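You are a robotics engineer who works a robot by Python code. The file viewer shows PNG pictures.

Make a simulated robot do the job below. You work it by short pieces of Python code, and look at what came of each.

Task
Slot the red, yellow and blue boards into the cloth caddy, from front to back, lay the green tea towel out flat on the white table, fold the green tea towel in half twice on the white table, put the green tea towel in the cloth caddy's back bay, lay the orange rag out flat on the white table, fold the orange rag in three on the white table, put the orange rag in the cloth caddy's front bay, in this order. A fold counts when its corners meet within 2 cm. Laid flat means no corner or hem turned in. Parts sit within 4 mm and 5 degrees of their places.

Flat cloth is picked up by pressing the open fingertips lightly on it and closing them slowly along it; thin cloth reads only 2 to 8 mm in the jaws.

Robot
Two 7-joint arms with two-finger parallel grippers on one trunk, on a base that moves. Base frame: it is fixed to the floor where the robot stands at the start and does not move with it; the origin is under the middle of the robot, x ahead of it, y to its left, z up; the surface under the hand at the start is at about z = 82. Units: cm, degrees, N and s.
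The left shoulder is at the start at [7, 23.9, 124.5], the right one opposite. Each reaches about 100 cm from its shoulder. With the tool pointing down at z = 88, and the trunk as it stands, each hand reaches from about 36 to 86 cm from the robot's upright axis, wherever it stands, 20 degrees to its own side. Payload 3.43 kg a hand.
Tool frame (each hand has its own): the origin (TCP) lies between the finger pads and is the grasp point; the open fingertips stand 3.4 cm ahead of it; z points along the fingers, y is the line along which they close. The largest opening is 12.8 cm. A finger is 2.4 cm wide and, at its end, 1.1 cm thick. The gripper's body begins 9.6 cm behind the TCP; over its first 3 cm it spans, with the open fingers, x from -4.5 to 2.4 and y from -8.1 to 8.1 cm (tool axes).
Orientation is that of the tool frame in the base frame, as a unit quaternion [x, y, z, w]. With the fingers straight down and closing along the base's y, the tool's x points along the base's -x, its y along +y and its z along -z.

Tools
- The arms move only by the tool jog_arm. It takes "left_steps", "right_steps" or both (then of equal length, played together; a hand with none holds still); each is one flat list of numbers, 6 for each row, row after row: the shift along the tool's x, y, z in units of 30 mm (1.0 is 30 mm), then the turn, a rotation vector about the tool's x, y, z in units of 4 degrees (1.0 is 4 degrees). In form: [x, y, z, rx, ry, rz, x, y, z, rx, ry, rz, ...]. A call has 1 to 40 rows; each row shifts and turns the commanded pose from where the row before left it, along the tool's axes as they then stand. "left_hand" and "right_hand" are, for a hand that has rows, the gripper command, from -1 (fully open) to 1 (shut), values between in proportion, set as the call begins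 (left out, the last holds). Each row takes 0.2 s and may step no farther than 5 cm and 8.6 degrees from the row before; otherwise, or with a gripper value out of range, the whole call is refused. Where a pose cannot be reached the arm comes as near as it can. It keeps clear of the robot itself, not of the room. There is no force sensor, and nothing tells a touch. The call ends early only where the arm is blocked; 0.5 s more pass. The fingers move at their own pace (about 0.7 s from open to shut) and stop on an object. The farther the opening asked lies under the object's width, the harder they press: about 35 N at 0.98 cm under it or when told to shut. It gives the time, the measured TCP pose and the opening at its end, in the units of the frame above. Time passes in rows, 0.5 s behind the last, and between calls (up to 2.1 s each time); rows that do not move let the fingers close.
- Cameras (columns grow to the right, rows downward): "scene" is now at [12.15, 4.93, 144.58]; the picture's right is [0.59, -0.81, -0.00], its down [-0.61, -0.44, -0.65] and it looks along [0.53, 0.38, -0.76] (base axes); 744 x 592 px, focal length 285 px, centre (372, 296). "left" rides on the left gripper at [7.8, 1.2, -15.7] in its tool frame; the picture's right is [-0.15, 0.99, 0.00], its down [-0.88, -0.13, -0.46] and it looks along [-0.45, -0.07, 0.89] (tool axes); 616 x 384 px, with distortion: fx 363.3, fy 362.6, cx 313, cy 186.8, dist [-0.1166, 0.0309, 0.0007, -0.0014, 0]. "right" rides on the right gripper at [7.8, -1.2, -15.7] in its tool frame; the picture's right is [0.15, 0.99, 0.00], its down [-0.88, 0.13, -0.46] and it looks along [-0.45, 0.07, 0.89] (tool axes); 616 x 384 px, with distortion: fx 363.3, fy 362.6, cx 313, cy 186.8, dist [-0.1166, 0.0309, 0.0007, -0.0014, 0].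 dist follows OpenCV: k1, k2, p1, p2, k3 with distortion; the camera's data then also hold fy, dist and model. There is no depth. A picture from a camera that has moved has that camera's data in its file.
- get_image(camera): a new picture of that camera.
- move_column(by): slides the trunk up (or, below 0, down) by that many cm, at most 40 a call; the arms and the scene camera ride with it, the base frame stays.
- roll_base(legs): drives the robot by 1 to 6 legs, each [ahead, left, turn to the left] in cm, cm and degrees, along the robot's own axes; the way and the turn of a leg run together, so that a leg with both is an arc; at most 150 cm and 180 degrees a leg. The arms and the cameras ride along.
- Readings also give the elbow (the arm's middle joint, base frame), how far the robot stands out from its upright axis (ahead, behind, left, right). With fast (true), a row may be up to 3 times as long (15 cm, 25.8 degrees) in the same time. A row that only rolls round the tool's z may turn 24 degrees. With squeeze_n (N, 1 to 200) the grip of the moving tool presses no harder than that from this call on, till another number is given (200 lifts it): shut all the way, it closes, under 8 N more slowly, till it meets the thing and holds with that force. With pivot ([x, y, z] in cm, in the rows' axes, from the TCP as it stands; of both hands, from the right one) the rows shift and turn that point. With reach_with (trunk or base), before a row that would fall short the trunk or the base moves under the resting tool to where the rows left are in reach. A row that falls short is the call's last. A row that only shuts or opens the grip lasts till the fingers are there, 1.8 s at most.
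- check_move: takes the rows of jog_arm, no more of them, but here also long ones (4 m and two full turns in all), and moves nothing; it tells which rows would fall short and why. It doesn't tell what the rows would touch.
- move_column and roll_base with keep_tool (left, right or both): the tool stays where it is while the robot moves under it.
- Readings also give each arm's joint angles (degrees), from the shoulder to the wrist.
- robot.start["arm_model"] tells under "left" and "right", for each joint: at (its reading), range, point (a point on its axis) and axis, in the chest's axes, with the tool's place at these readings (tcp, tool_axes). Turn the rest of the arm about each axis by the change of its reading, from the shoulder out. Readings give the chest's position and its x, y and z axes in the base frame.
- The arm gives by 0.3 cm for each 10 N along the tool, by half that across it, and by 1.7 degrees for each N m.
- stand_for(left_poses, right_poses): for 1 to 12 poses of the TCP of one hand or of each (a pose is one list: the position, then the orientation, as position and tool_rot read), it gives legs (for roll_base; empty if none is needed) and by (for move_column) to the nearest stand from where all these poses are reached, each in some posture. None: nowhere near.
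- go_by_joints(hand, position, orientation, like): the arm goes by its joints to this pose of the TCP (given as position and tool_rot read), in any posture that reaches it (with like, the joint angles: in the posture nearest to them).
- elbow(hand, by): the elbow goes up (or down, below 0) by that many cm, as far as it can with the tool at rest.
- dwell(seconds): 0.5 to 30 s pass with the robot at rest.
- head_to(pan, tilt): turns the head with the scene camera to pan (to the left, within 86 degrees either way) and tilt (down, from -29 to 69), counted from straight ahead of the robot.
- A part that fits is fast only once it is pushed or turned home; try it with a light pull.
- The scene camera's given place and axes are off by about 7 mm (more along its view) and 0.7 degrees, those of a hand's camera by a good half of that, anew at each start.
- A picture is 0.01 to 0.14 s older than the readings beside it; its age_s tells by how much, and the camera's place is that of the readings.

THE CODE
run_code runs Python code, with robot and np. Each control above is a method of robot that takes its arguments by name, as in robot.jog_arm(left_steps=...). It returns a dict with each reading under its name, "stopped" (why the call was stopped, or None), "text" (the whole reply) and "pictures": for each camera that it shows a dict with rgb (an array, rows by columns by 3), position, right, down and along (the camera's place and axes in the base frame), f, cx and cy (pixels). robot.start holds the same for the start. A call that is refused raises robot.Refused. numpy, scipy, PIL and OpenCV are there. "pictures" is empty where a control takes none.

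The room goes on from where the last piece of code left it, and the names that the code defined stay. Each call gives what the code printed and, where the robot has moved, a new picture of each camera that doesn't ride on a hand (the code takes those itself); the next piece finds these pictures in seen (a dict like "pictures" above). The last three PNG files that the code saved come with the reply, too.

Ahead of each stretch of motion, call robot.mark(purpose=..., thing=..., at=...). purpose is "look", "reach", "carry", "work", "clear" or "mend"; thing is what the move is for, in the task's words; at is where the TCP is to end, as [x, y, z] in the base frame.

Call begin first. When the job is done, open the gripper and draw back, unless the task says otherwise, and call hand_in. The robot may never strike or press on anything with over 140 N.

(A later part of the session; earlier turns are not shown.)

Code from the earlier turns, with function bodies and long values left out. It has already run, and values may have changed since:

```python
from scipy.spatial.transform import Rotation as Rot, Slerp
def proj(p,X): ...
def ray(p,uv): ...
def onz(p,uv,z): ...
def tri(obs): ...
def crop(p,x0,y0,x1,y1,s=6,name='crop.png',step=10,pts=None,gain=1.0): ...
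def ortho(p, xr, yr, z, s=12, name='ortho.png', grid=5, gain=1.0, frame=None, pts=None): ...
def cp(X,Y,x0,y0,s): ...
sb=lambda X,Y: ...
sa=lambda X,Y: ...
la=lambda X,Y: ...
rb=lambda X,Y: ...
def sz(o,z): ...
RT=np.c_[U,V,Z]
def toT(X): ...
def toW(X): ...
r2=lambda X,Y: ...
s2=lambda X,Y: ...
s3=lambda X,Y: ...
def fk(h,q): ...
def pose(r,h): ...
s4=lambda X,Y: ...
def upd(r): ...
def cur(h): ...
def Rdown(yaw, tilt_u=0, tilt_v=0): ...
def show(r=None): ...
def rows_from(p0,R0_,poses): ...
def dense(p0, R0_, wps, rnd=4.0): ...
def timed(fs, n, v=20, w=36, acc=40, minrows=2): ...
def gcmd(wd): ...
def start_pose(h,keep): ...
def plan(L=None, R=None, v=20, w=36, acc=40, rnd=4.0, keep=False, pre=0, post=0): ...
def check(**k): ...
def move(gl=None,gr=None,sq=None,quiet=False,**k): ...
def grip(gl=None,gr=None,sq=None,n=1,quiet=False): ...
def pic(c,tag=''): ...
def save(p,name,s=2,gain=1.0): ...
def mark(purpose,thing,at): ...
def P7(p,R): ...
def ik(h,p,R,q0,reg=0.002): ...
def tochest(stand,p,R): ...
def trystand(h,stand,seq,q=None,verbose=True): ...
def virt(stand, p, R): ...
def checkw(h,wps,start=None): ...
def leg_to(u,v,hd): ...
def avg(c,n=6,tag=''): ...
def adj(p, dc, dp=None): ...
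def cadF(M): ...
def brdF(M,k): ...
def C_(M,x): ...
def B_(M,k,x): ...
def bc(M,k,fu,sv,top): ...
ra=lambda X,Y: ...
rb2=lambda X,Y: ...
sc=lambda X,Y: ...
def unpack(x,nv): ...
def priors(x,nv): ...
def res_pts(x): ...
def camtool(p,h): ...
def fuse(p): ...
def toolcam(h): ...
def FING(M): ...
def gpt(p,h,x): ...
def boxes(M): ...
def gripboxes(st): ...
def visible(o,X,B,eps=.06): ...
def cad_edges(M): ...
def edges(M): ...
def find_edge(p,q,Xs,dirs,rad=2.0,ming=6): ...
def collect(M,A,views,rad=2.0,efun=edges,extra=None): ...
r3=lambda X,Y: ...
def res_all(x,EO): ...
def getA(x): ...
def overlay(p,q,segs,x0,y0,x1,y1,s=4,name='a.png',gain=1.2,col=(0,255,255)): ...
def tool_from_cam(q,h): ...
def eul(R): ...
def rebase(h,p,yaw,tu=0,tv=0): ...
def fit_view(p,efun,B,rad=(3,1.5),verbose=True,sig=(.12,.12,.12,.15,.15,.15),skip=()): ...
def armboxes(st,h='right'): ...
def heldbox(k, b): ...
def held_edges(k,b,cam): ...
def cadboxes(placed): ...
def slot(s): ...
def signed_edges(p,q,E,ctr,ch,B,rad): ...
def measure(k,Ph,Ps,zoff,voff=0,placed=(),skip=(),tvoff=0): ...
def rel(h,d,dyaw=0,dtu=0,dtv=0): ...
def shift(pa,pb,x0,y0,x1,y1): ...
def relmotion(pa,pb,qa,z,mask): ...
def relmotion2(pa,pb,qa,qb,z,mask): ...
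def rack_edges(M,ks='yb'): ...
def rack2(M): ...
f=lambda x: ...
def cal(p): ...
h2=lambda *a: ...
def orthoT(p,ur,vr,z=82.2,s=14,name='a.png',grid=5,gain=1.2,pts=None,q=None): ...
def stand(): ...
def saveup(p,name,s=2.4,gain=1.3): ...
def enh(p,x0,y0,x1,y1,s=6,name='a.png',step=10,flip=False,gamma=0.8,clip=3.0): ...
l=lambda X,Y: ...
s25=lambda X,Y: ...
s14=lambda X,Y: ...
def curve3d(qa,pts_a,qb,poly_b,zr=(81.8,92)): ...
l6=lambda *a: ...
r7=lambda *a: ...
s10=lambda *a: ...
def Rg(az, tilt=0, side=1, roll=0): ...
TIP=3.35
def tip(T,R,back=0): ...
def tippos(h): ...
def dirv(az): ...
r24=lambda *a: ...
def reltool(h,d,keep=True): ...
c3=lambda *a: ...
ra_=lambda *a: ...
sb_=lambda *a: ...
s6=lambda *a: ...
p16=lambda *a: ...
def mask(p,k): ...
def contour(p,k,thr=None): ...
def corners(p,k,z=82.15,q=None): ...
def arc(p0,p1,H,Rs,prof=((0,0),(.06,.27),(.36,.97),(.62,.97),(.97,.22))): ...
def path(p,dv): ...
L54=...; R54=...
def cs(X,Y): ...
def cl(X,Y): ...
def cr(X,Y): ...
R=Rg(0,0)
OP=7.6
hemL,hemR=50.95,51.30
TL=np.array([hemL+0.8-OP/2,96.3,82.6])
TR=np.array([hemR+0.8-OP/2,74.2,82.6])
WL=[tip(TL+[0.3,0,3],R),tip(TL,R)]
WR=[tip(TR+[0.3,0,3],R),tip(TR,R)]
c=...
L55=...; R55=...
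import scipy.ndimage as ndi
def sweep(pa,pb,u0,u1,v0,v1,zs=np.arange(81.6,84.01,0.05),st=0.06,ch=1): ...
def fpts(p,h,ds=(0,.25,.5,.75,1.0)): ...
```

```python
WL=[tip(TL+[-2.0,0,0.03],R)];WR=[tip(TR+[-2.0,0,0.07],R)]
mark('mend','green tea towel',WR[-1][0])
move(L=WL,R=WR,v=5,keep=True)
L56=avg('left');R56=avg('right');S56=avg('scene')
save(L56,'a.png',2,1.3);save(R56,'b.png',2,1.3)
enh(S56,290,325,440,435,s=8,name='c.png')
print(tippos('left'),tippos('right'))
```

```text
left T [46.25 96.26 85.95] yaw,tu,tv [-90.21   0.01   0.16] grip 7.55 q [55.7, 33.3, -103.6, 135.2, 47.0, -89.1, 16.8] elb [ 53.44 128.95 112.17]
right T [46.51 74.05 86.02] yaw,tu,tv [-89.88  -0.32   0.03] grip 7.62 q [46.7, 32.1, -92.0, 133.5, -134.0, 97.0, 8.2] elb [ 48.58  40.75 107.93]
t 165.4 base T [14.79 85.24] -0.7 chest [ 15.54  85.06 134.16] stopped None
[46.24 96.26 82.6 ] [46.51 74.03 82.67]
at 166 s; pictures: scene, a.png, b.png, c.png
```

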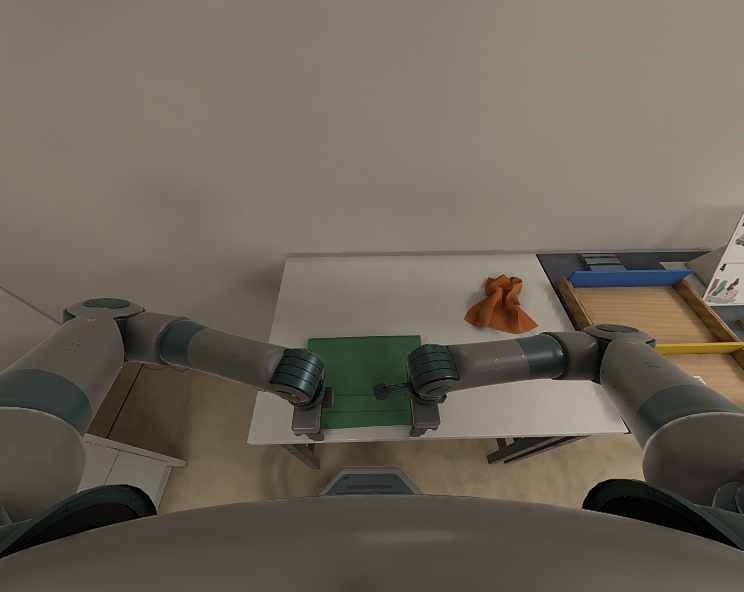

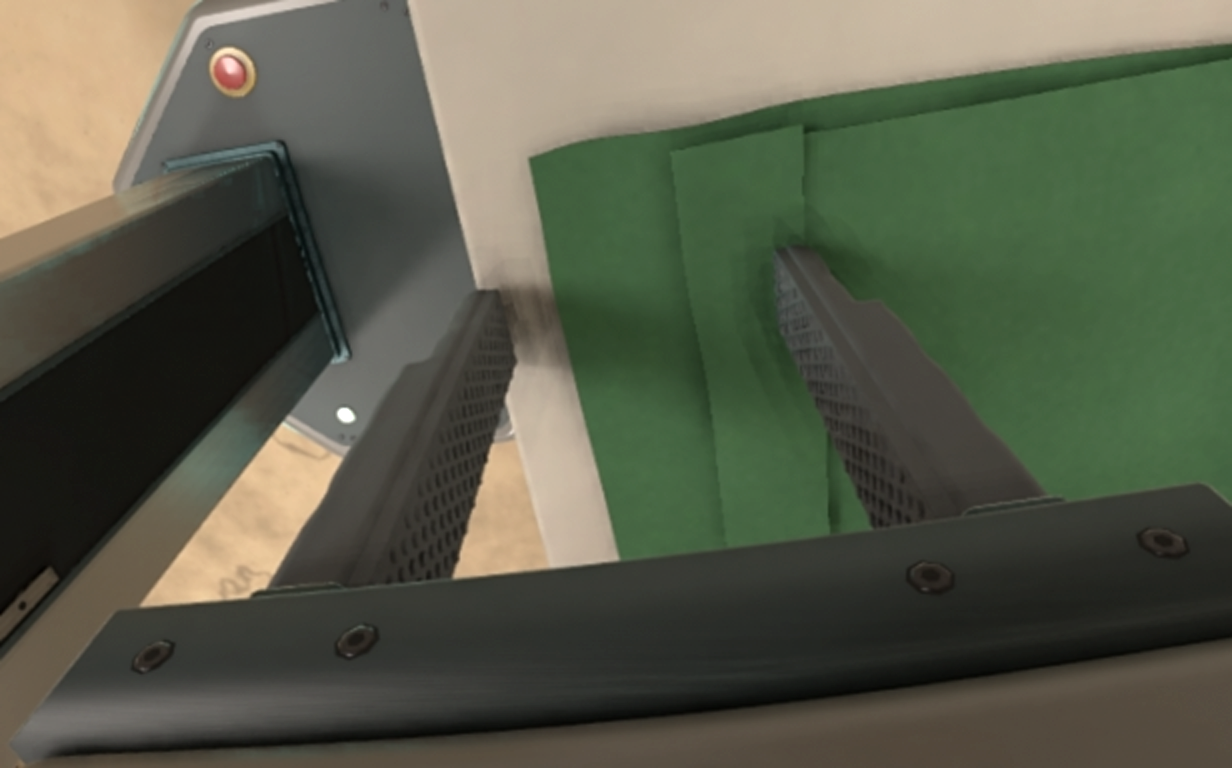

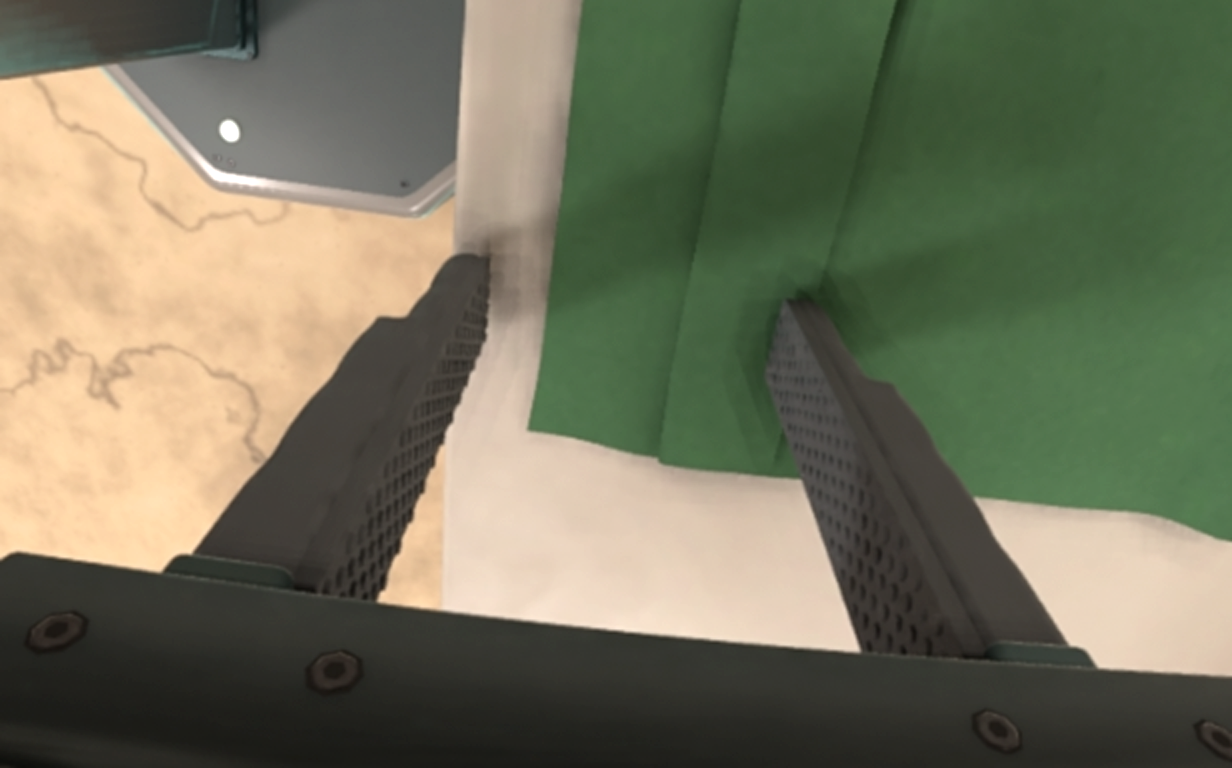

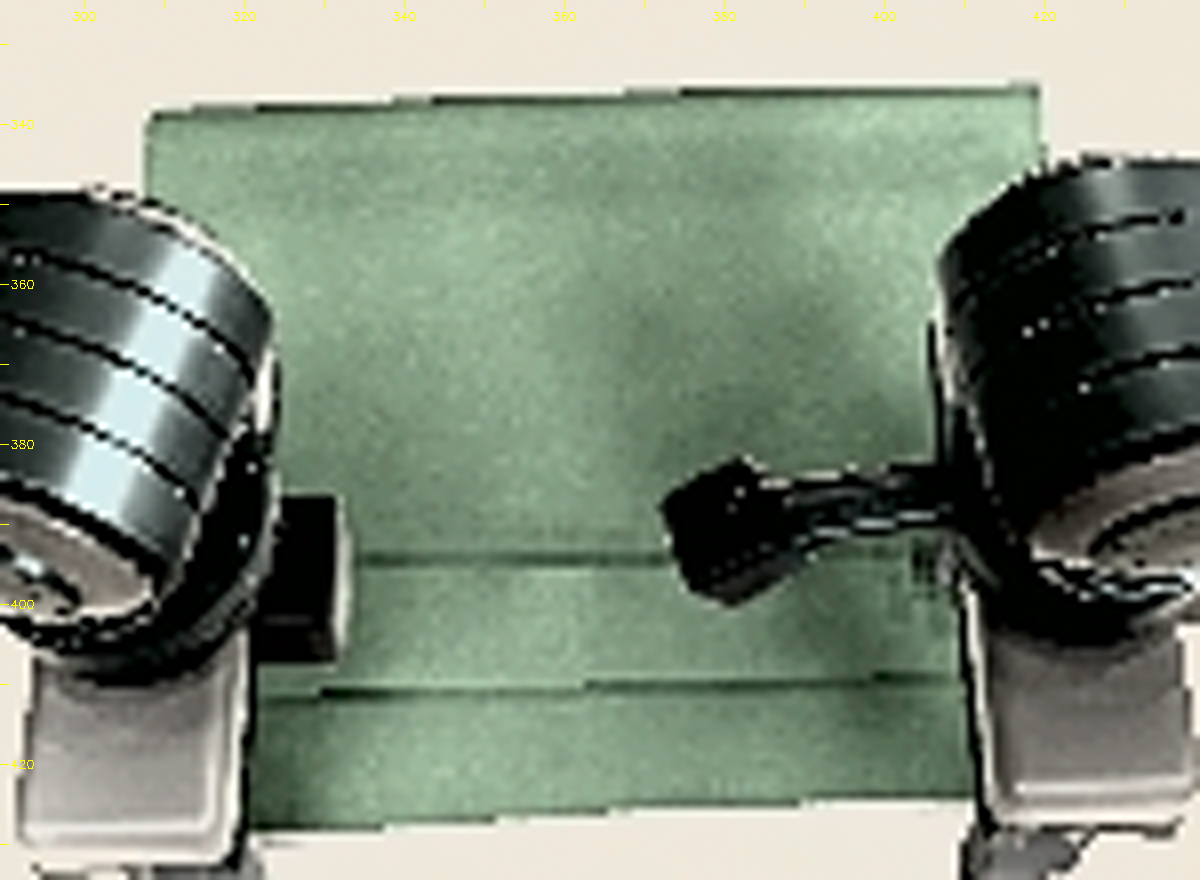

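```python
TL2=np.array([hemL+0.45-OP/2,96.3,82.42]);TR2=np.array([hemR+0.45-OP/2,74.2,82.42])
WL=[tip(TL2+[0,0,.2],R),tip(TL2,R)];WR=[tip(TR2+[0,0,.2],R),tip(TR2,R)]
mark('mend','green tea towel',WR[-1][0])
move(L=WL,R=WR,v=5,keep=True,rnd=0.2,quiet=True)
a,b=tippos('left'),tippos('right');print(a,b)
L57=avg('left',3);R57=avg('right',3)
dl=np.clip(82.41-a[2],-.08,.05);dr=np.clip(82.41-b[2],-.08,.05)
WL=[tip(TL2+[-1.7,0,dl],R)];WR=[tip(TR2+[-1.7,0,dr],R)]
move(L=WL,R=WR,v=4,keep=True)
L58=avg('left');R58=avg('right');S58=avg('scene')
save(L58,'a.png',2,1.3);save(R58,'b.png',2,1.3)
enh(S58,290,325,440,435,s=8,name='c.png')
print(tippos('left'),tippos('right'))
```

```text
[47.6  96.17 82.49] [48.03 74.01 82.34]
left T [45.94 96.4  85.91] yaw,tu,tv [-90.21   0.01   0.16] grip 7.55 q [55.4, 33.6, -103.5, 135.3, 46.6, -89.2, 16.7] elb [ 52.99 129.07 112.45]
right T [46.2  74.19 85.83] yaw,tu,tv [-89.88  -0.32   0.03] grip 7.62 q [46.3, 32.1, -92.2, 133.5, -134.6, 97.0, 8.3] elb [ 48.56  40.39 107.93]
t 167.8 base T [14.79 85.24] -0.7 chest [ 15.54  85.06 134.16] stopped None
[45.93 96.4  82.56] [46.2  74.17 82.48]
at 168 s; pictures: scene, a.png, b.png, c.png
```

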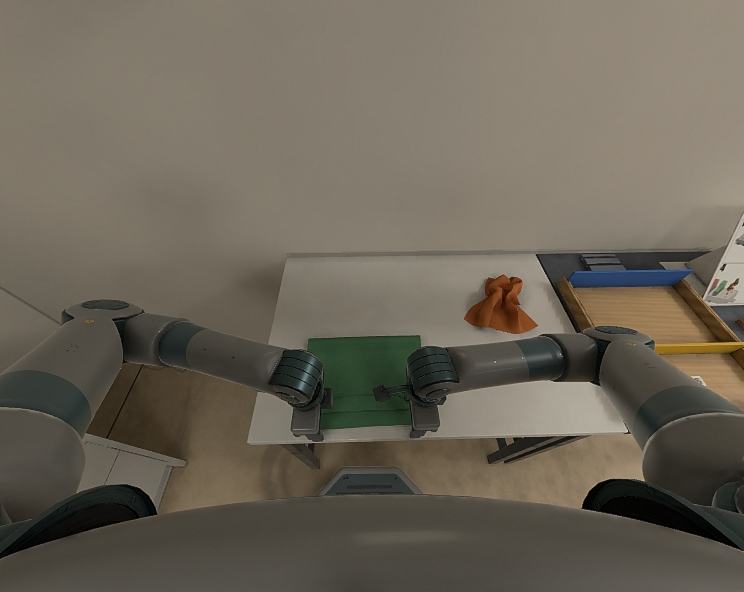

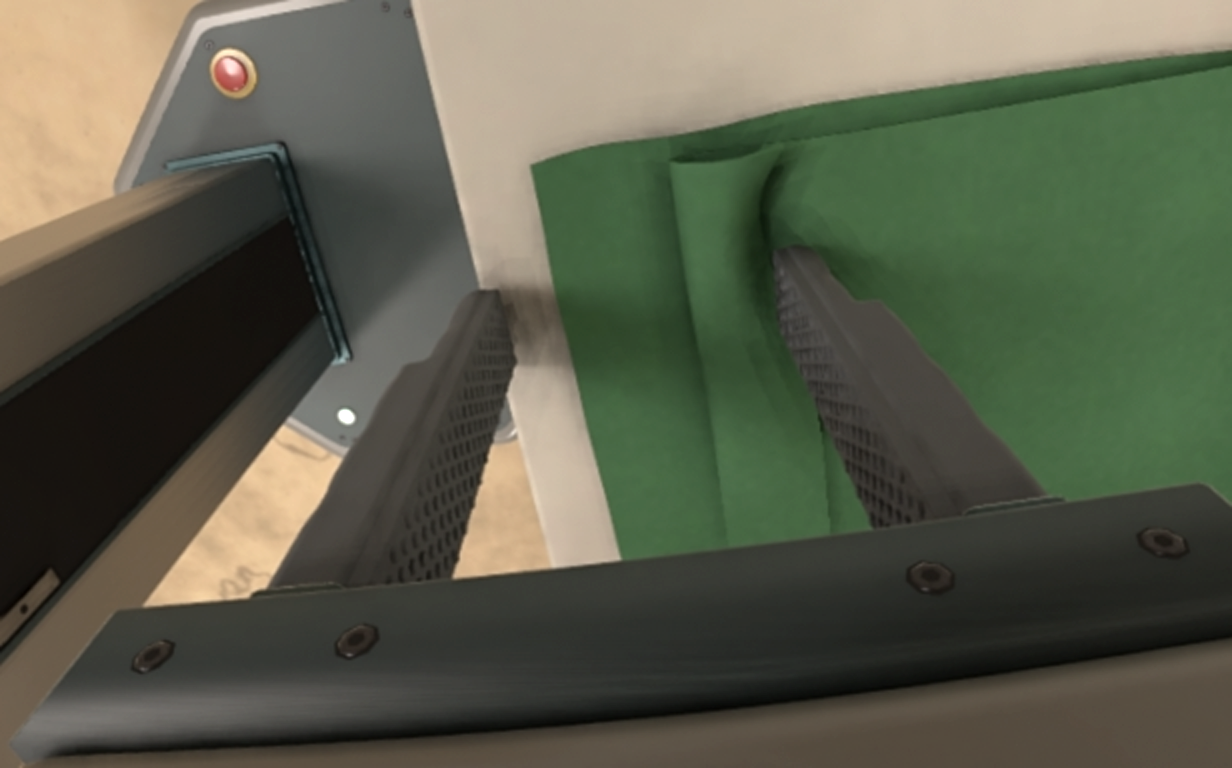

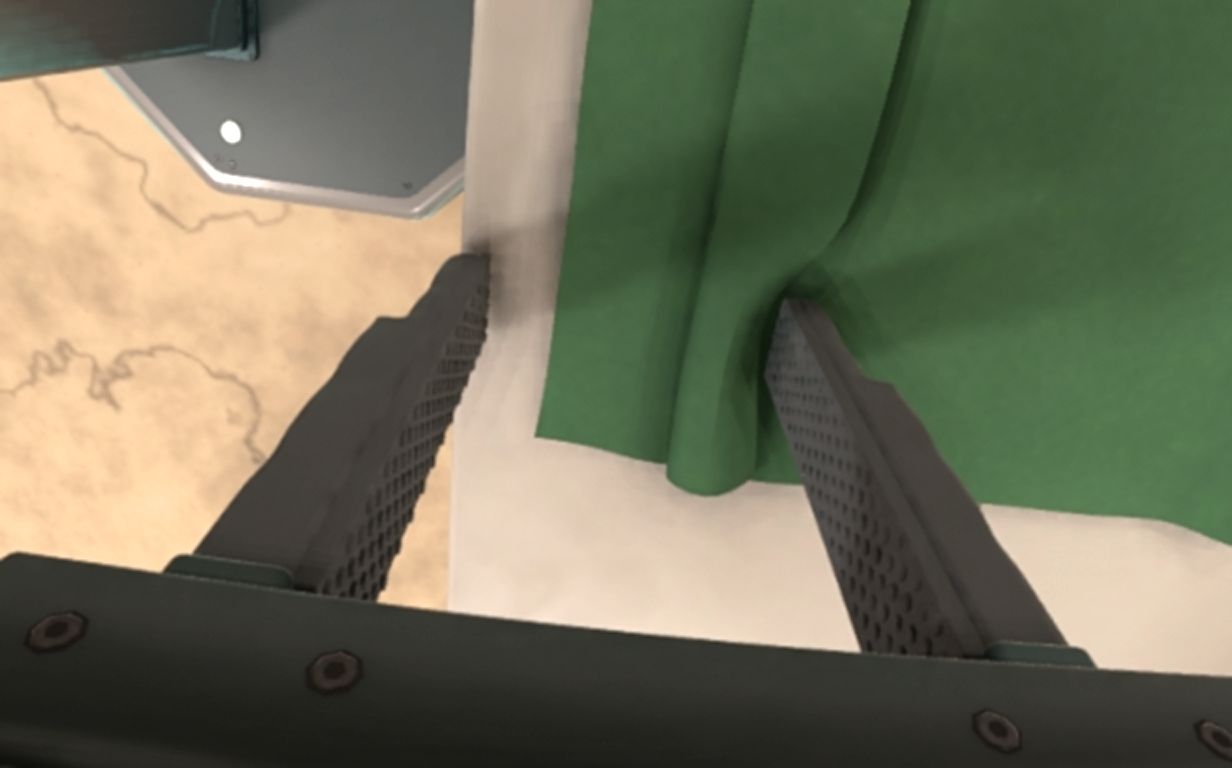

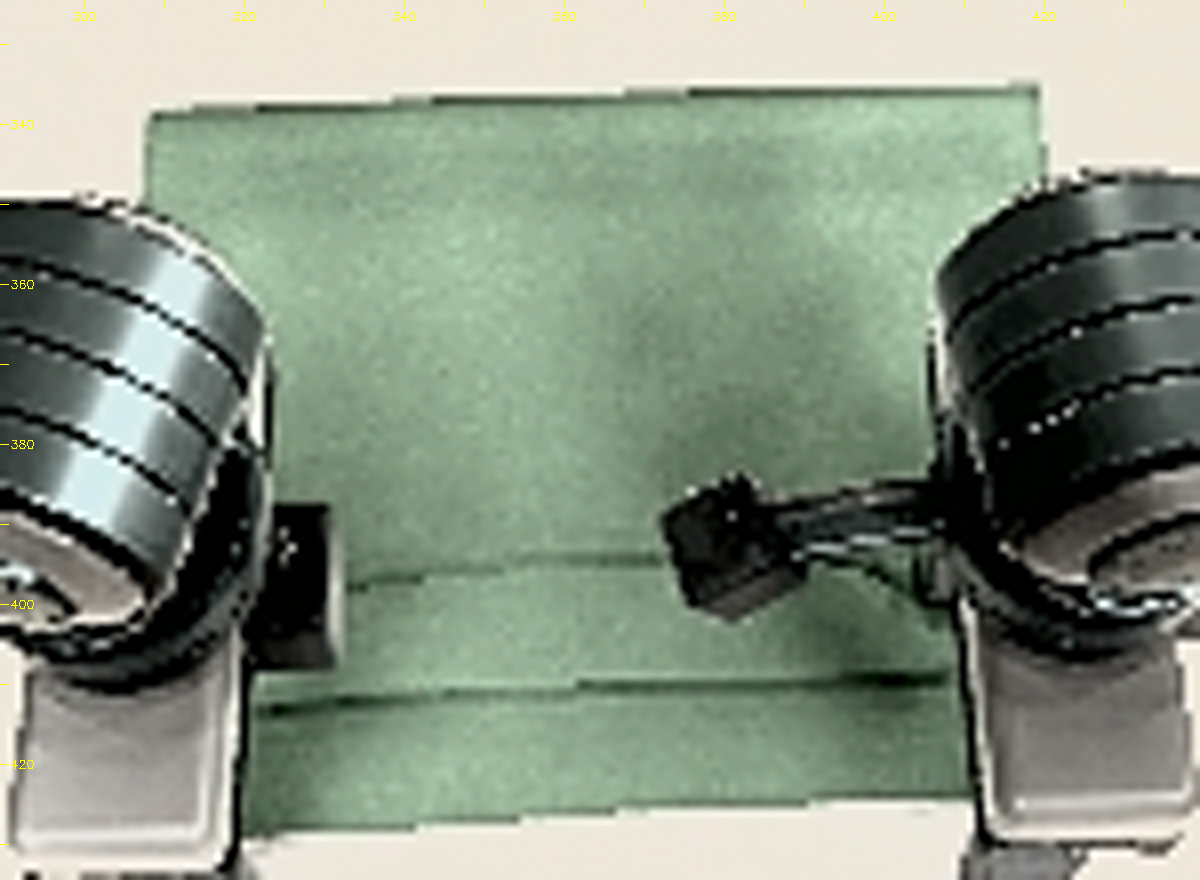

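```python
enh(L58,290,50,450,200,s=6,name='a.png');enh(R58,300,90,460,260,s=6,name='b.png')
```

```text
at 168 s; pictures: a.png, b.png
```

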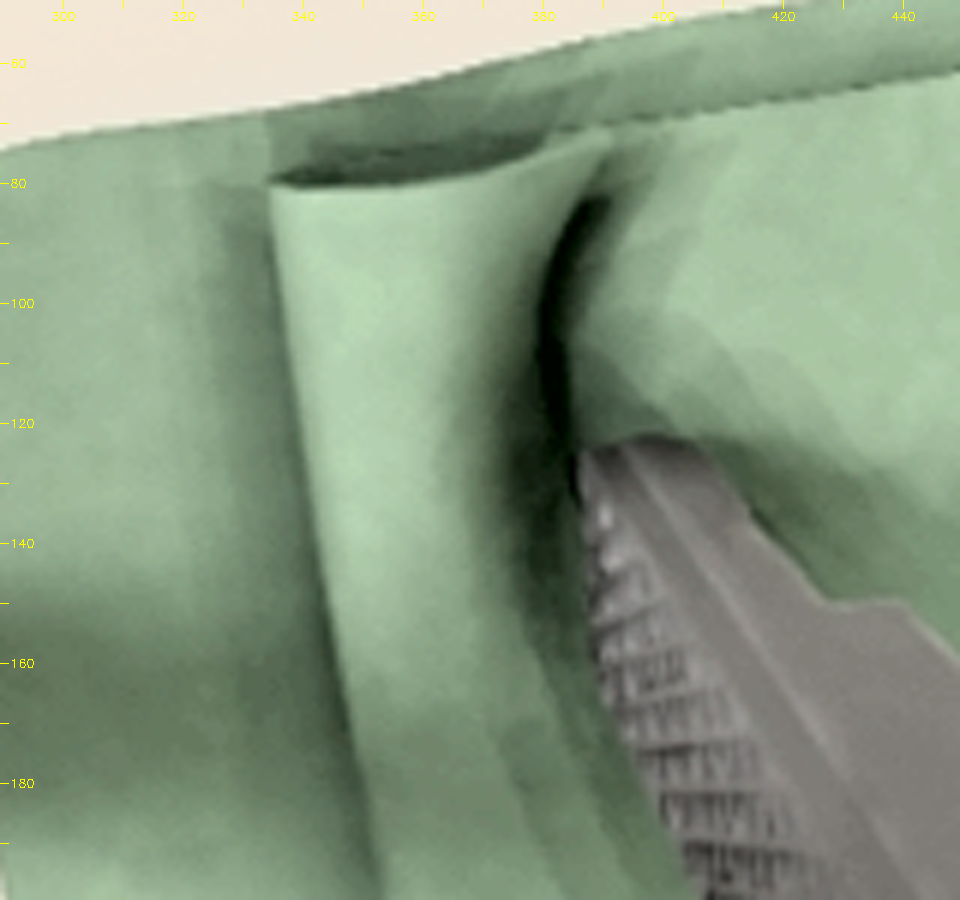

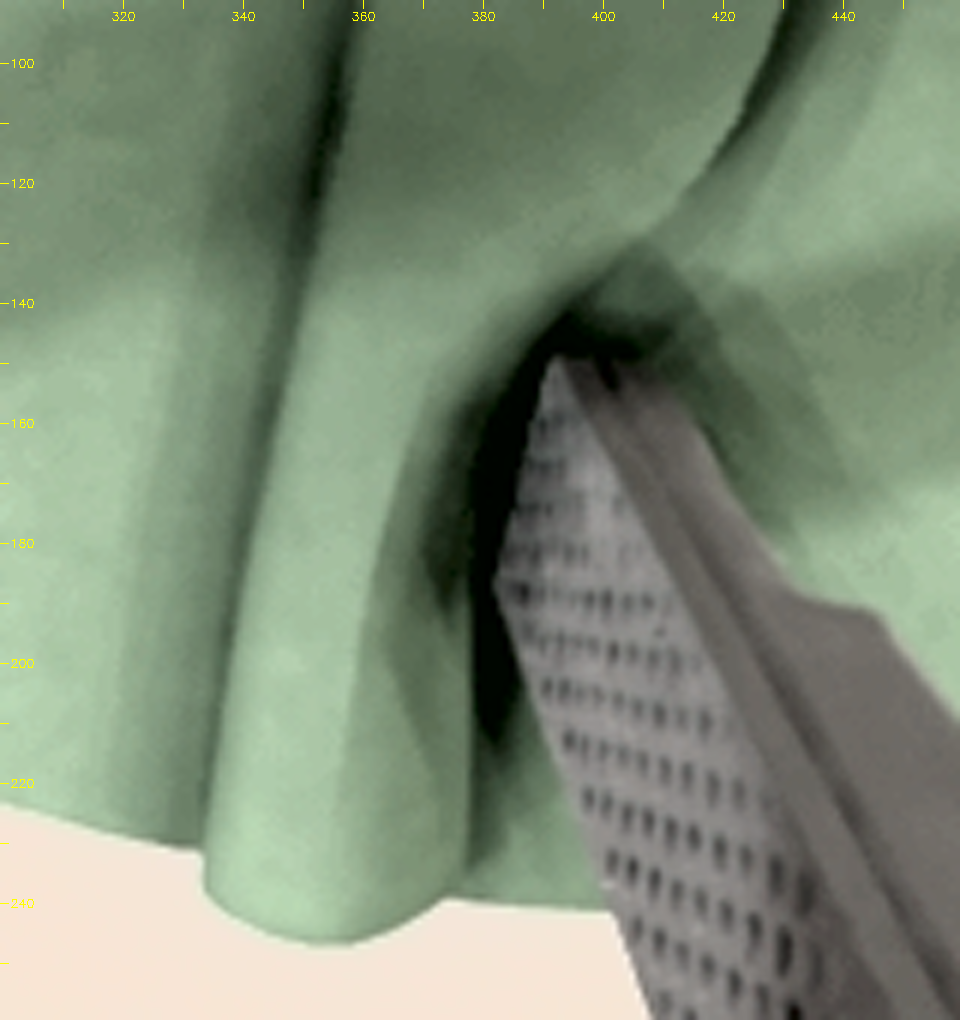

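```python
a=TL2+[-1.7,0,0];b=TR2+[-1.7,0,0]
ds=[[-0.7,0,0.12],[-1.5,0,0.75],[-2.2,0,1.35]]
WL=[tip(a+d,R) for d in ds];WR=[tip(b+d,R) for d in ds]
mark('mend','green tea towel',WR[-1][0])
move(L=WL,R=WR,v=4,keep=True,rnd=0.5)
L59=avg('left');R59=avg('right');S59=avg('scene')
save(L59,'a.png',2,1.3);save(R59,'b.png',2,1.3)
enh(S59,290,325,440,435,s=8,name='c.png')
print(tippos('left'),tippos('right'))
```

```text
left T [43.93 96.35 87.14] yaw,tu,tv [-90.21   0.01   0.16] grip 7.55 q [54.5, 32.6, -103.8, 139.1, 45.8, -92.5, 20.3] elb [ 53.21 128.73 111.68]
right T [44.07 74.12 87.1 ] yaw,tu,tv [-89.88  -0.32   0.03] grip 7.62 q [45.5, 31.4, -92.6, 137.4, -135.0, 100.1, 11.7] elb [ 48.18  40.83 107.43]
t 169.3 base T [14.79 85.24] -0.7 chest [ 15.54  85.06 134.16] stopped None
[43.92 96.35 83.79] [44.07 74.11 83.75]
at 169 s; pictures: scene, a.png, b.png, c.png
```

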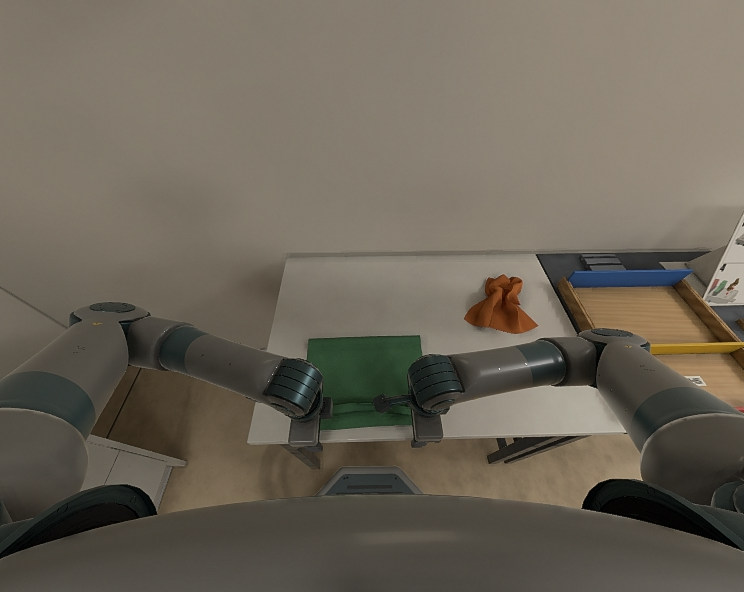

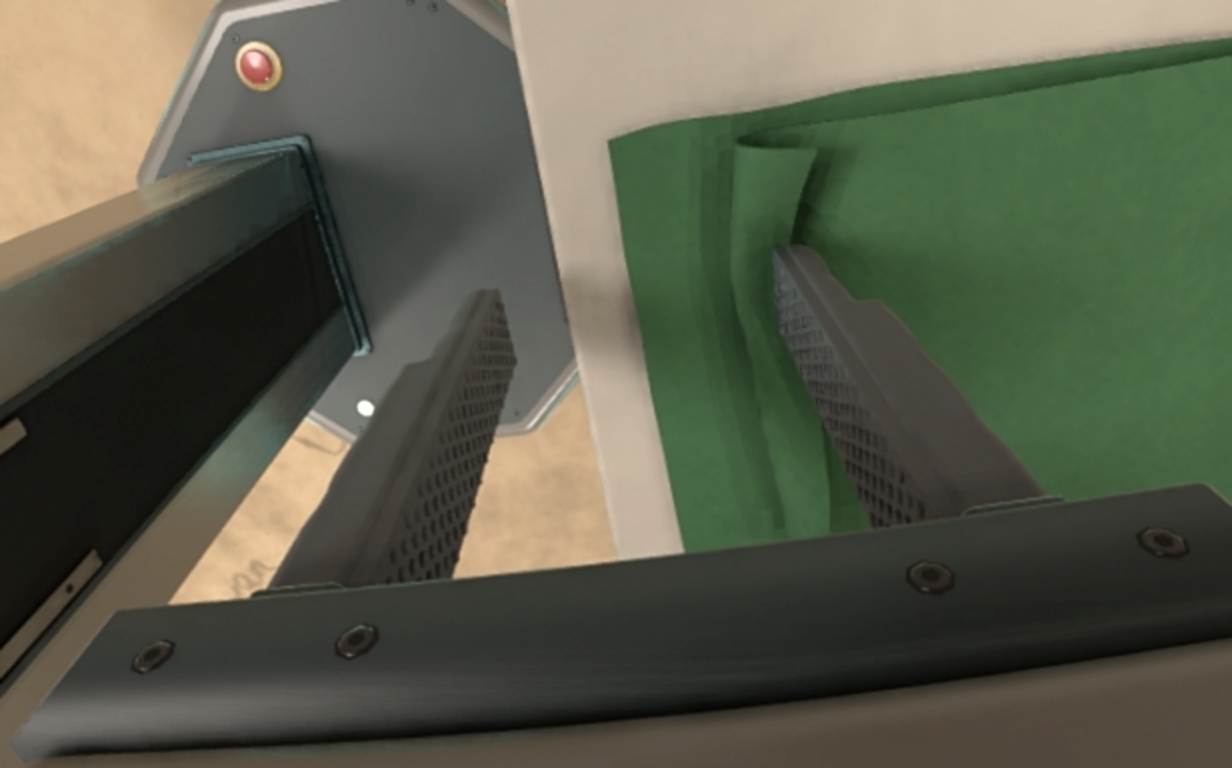

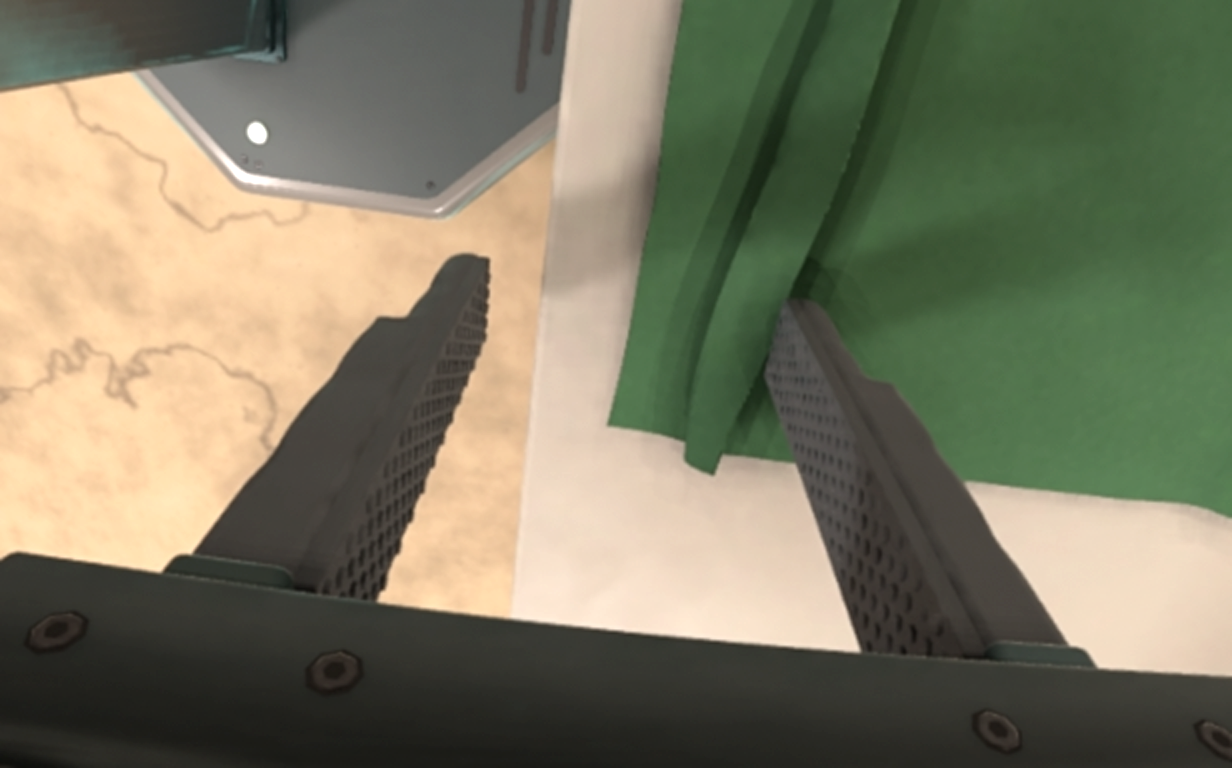

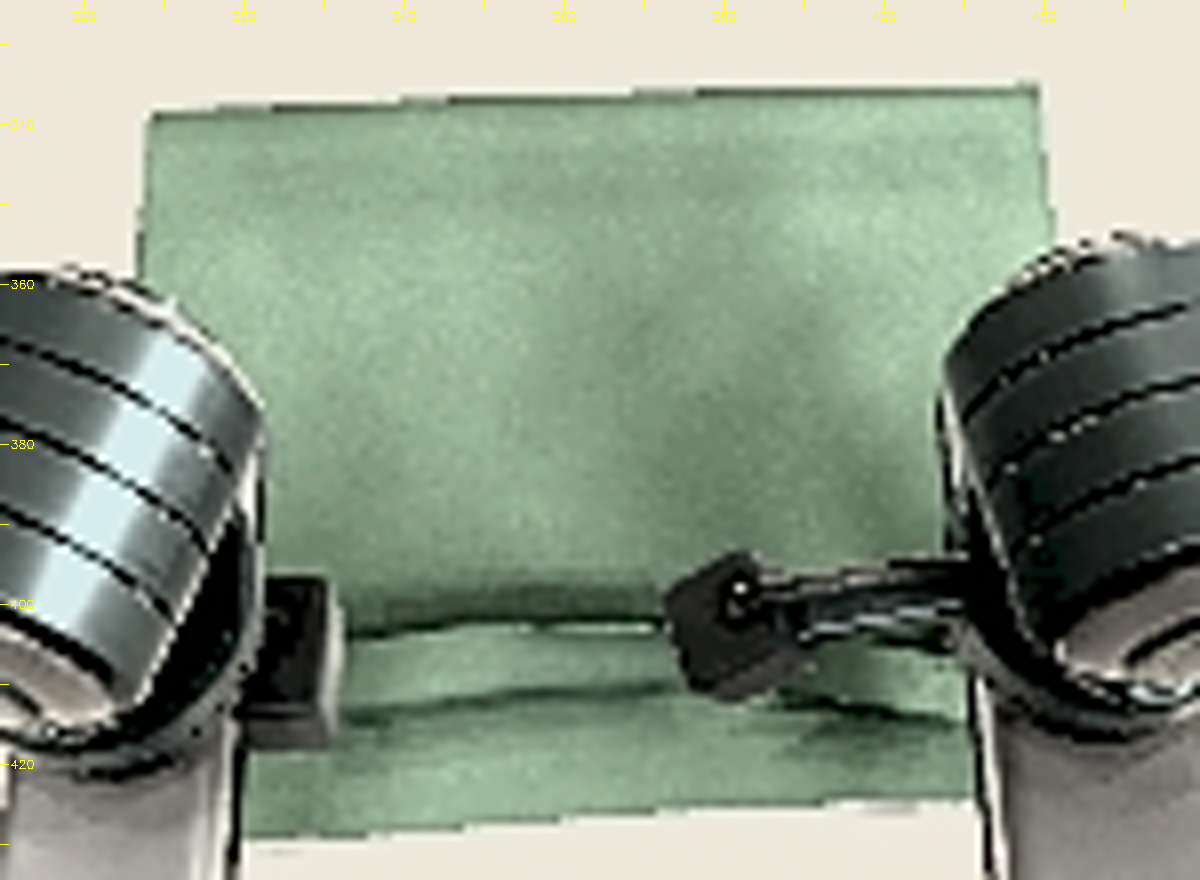

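```python
def fface(P,t): # pose that puts the far finger's inner tip edge at P
    R_=Rg(0,t); y=toT(R_[:,1]); y=y*np.sign(y[0]); return tip(np.array(P)-y*OP/2,R_)
def path(p):
    f=p+np.array([OP/2,0,0])
    return [fface(f+[-1.0,0,0.35],-2),fface(f+[-2.2,0,0.3],-5),fface(f+[-3.4,0,-0.1],-8),fface(f+[-4.4,0,-0.2],-10)]
a=TL2+[-3.9,0,1.35];b=TR2+[-3.9,0,1.35]
WL=path(a);WR=path(b)
c=check(L=WL,R=WR,v=4,w=12,keep=True,rnd=0.5)
if 'short' not in c['text']:
    mark('mend','green tea towel',WR[-1][0])
    move(L=WL,R=WR,v=5,w=14,keep=True,rnd=0.5)
    L60=avg('left');R60=avg('right');S60=avg('scene')
    save(L60,'a.png',2,1.3);save(R60,'b.png',2,1.3)
    enh(S60,290,325,440,435,s=8,name='c.png')
    print(tippos('left'),tippos('right'))
```

```text
6 rows: every row is in reach
left T [40.11 96.28 87.54] yaw,tu,tv [-90.16   0.08  10.42] grip 7.55 q [54.1, 32.7, -102.7, 138.6, 55.7, -89.5, 19.4] elb [ 53.15 128.86 111.43]
right T [40.28 74.14 87.46] yaw,tu,tv [-89.93   0.02   9.93] grip 7.62 q [44.9, 31.5, -91.4, 137.2, -125.1, 98.5, 12.4] elb [ 48.03  40.53 106.89]
t 170.9 base T [14.79 85.24] -0.7 chest [ 15.52  85.06 134.2 ] stopped None
[39.5  96.28 84.25] [39.7  74.14 84.16]
at 171 s; pictures: scene, a.png, b.png, c.png
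```

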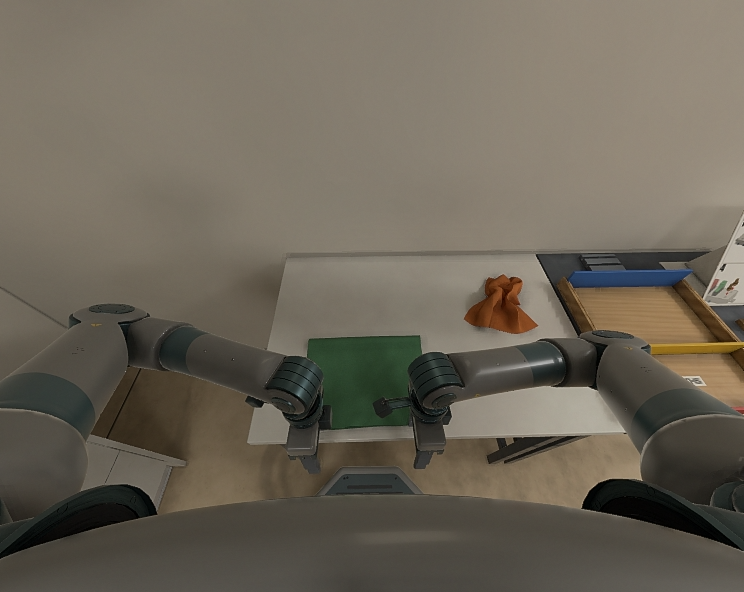

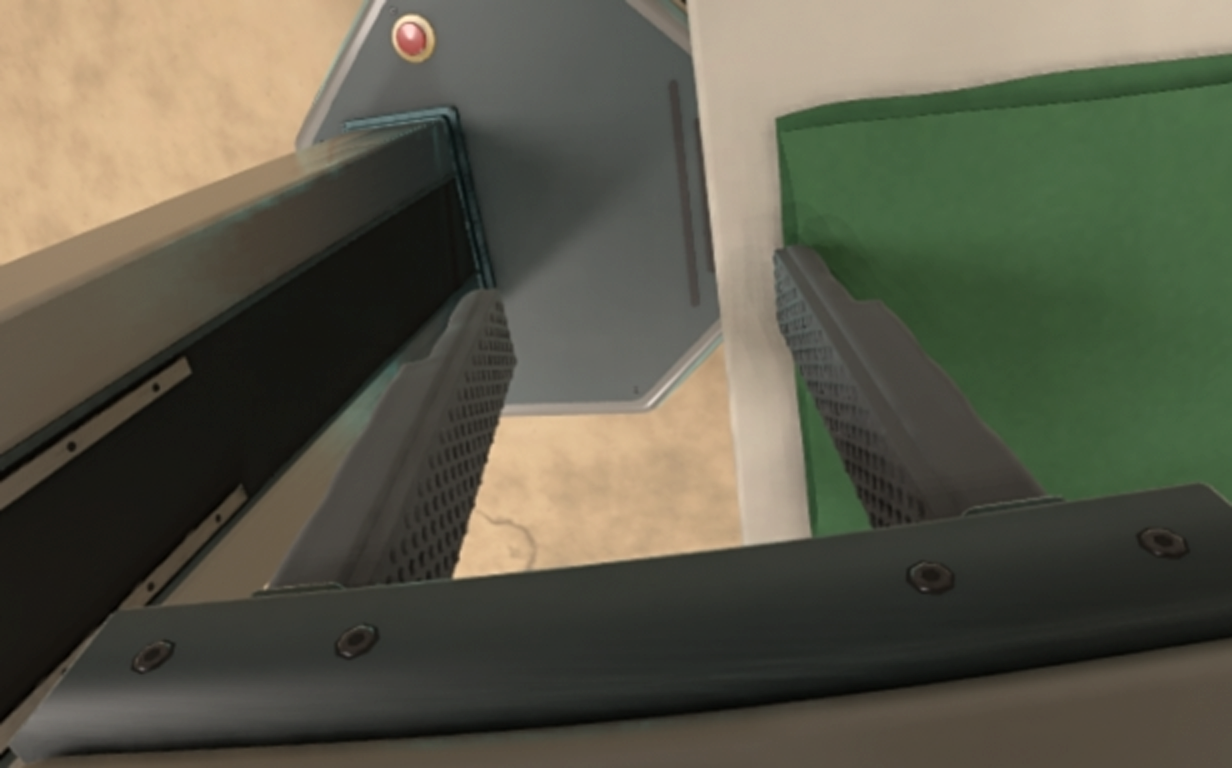

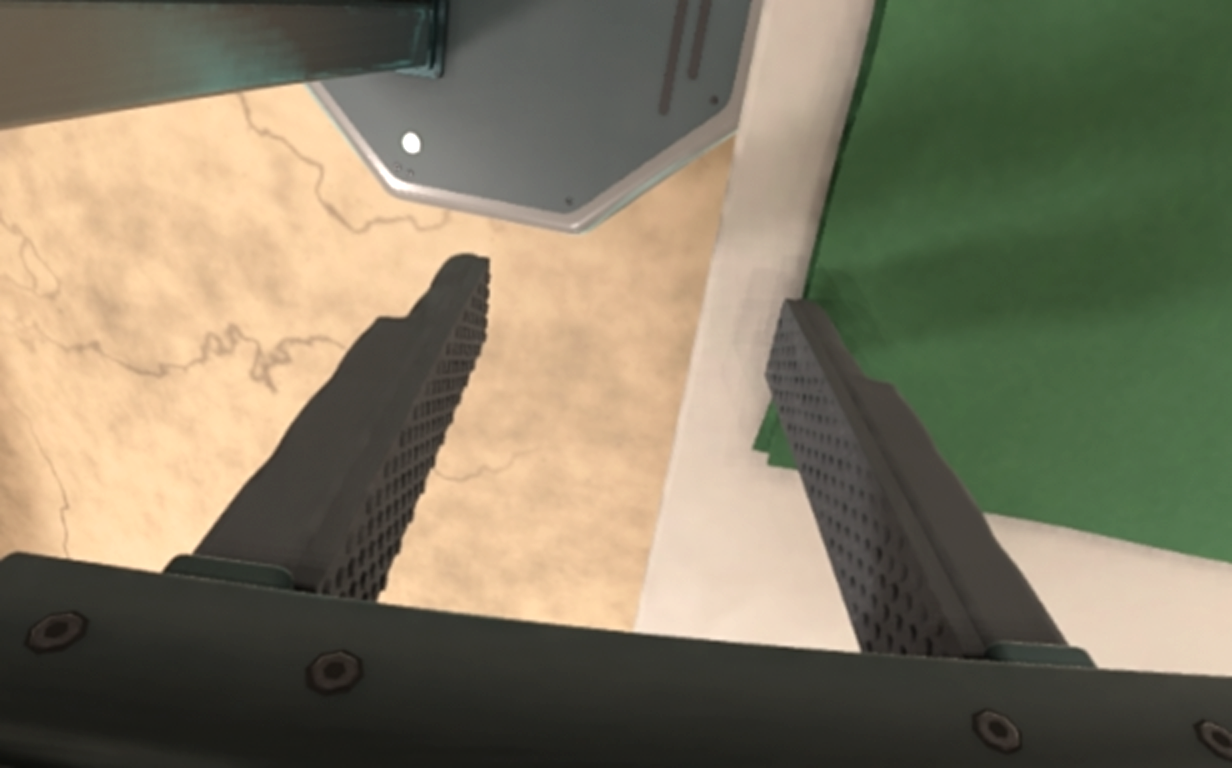

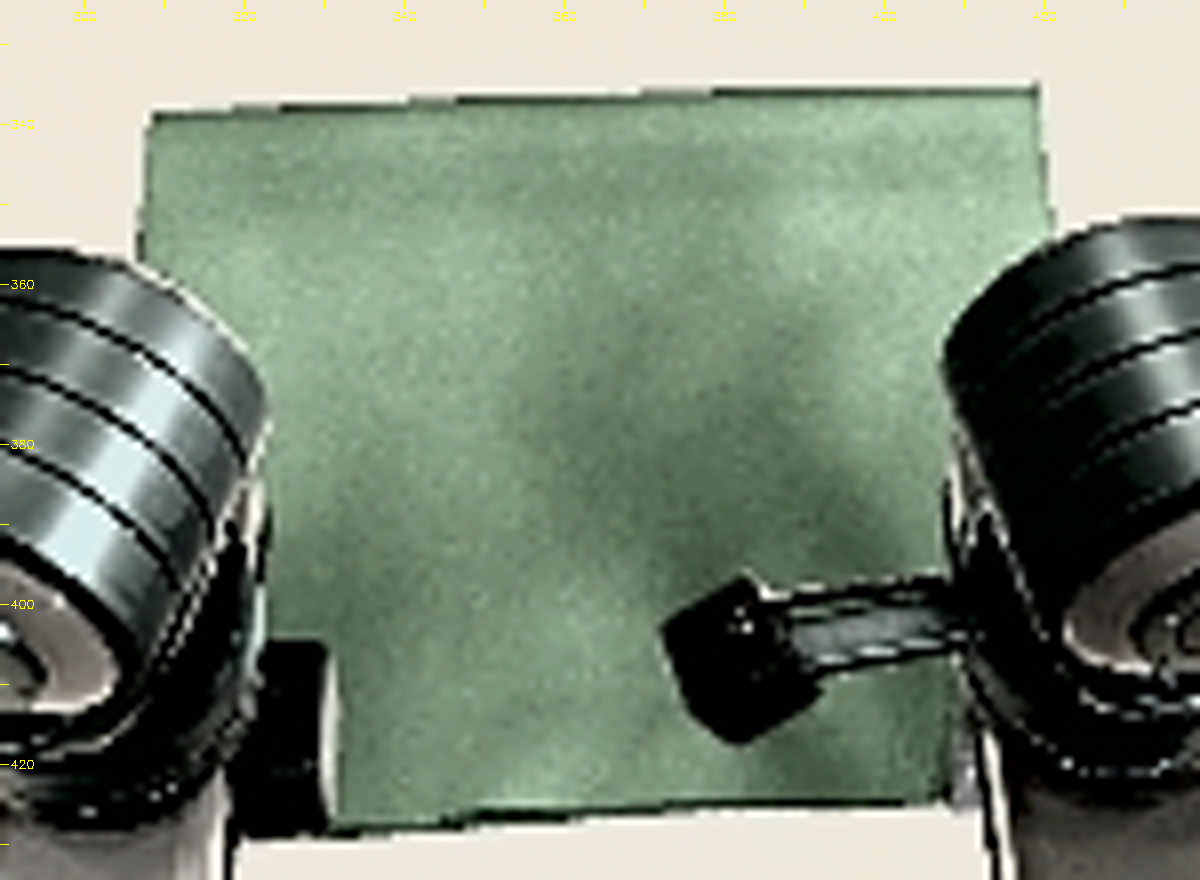

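```python
RF=Rg(-90)
print(Rot.from_matrix(RT.T@RF@np.diag([-1.,1,-1])).as_euler('zxy',degrees=True), toT(RF[:,0]))
print([ (j['range']) for j in robot.start['arm_model']['right']['joints']] if 'joints' in robot.start['arm_model']['right'] else robot.start['arm_model']['right'].keys())
PF=np.array([65.9,85.35,82.2]);PN=np.array([46.2,85.05,82.2])
WL=[tip([43,96.5,87.5],Rg(-5,-6)),tip([56,95,91],Rg(-45)),tip([65,88,90],Rg(-82)),tip(PF+[0,0,4.5],RF)]
WR=[tip([42,74.1,87.5],Rg(-5,-6)),tip([45,75.5,90],Rg(-45)),tip([46,81.5,89.5],Rg(-82)),tip(PN+[0,0,4.5],RF)]
H=15.2
ext=lambda P:[tip(P,RF),tip(P+[0,0,H],RF),tip(P+[0,13,1],Rg(-90,25))]
c=check(L=WL+ext(PF),R=WR+ext(PN),v=20,w=45)
```

```text
[-180.    0.    0.] [1. 0. 0.]
dict_keys(['at', 'range', 'point', 'axis', 'slides', 'tcp', 'tool_axes'])
23 rows: every row is in reach
at 171 s; pictures: scene
```

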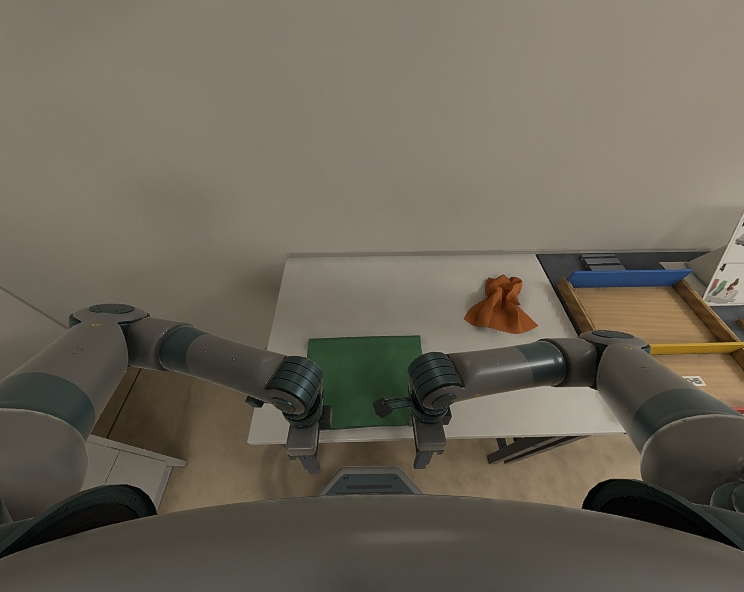

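```python
mark('reach','green tea towel',WR[-1][0])
move(L=WL,R=WR,gl=5.3,gr=5.3,v=20,w=45)
L61=avg('left');R61=avg('right');S61=avg('scene')
save(L61,'a.png',2,1.3);save(R61,'b.png',2,1.3)
orthoT(S61,(38,76),(62,108),z=82.3,s=22,name='c.png')
print(tippos('left'),tippos('right'))
print(robot.start['arm_model']['right']['range'],robot.start['arm_model']['left']['range'])
```

```text
Traceback (most recent call last):
  File "code98", line 3, in <module>
    move(L=WL,R=WR,gl=5.3,gr=5.3,v=20,w=45)
    ~~~~^^^^^^^^^^^^^^^^^^^^^^^^^^^^^^^^^^^
  File "code8", line 94, in move
    r=upd(robot.jog_arm(**kw))
          ~~~~~~~~~~~~~^^^^^^
Refused: row 4 steps farther than a row can; nothing moved
at 171 s; pictures: scene
```

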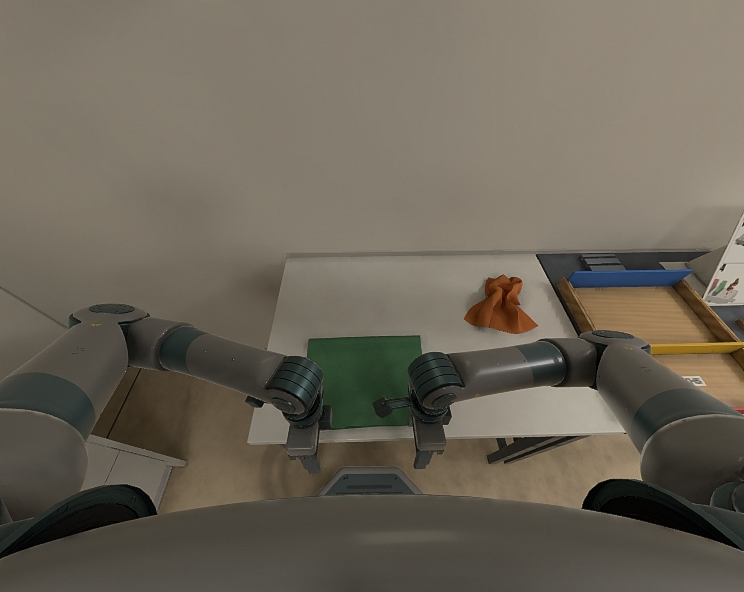

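```python
move(L=WL,R=WR,gl=5.3,gr=5.3,v=20,w=39)
L61=avg('left');R61=avg('right');S61=avg('scene')
save(L61,'a.png',2,1.3);save(R61,'b.png',2,1.3)
orthoT(S61,(38,76),(62,108),z=82.3,s=22,name='c.png')
print(tippos('left'),tippos('right'))
print(robot.start['arm_model']['right']['range'],robot.start['arm_model']['left']['range'])
```

```text
left T [65.81 85.45 90.22] yaw,tu,tv [-179.72   -0.26   -0.32] grip 5.27 q [76.4, 17.4, -104.8, 103.8, 71.8, -75.0, -88.2] elb [ 63.16 117.79 123.45]
right T [46.36 85.02 90.15] yaw,tu,tv [179.82   0.14   0.33] grip 5.3 q [54.7, 14.4, -94.8, 128.8, -125.2, 100.6, 111.5] elb [ 55.78  52.88 109.53]
t 174.7 base T [14.79 85.24] -0.7 chest [ 15.47  85.1  134.18] stopped None
[65.83 85.44 86.87] [46.34 85.03 86.8 ]
[[-66.0, 170.0], [-23.0, 147.0], [-147.0, 147.0], [2.0, 144.0], [-164.0, 164.0], [-115.0, 115.0], [-172.0, 172.0]] [[-66.0, 170.0], [-23.0, 147.0], [-147.0, 147.0], [2.0, 144.0], [-164.0, 164.0], [-115.0, 115.0], [-172.0, 172.0]]
at 175 s; pictures: scene, a.png, b.png, c.png
```

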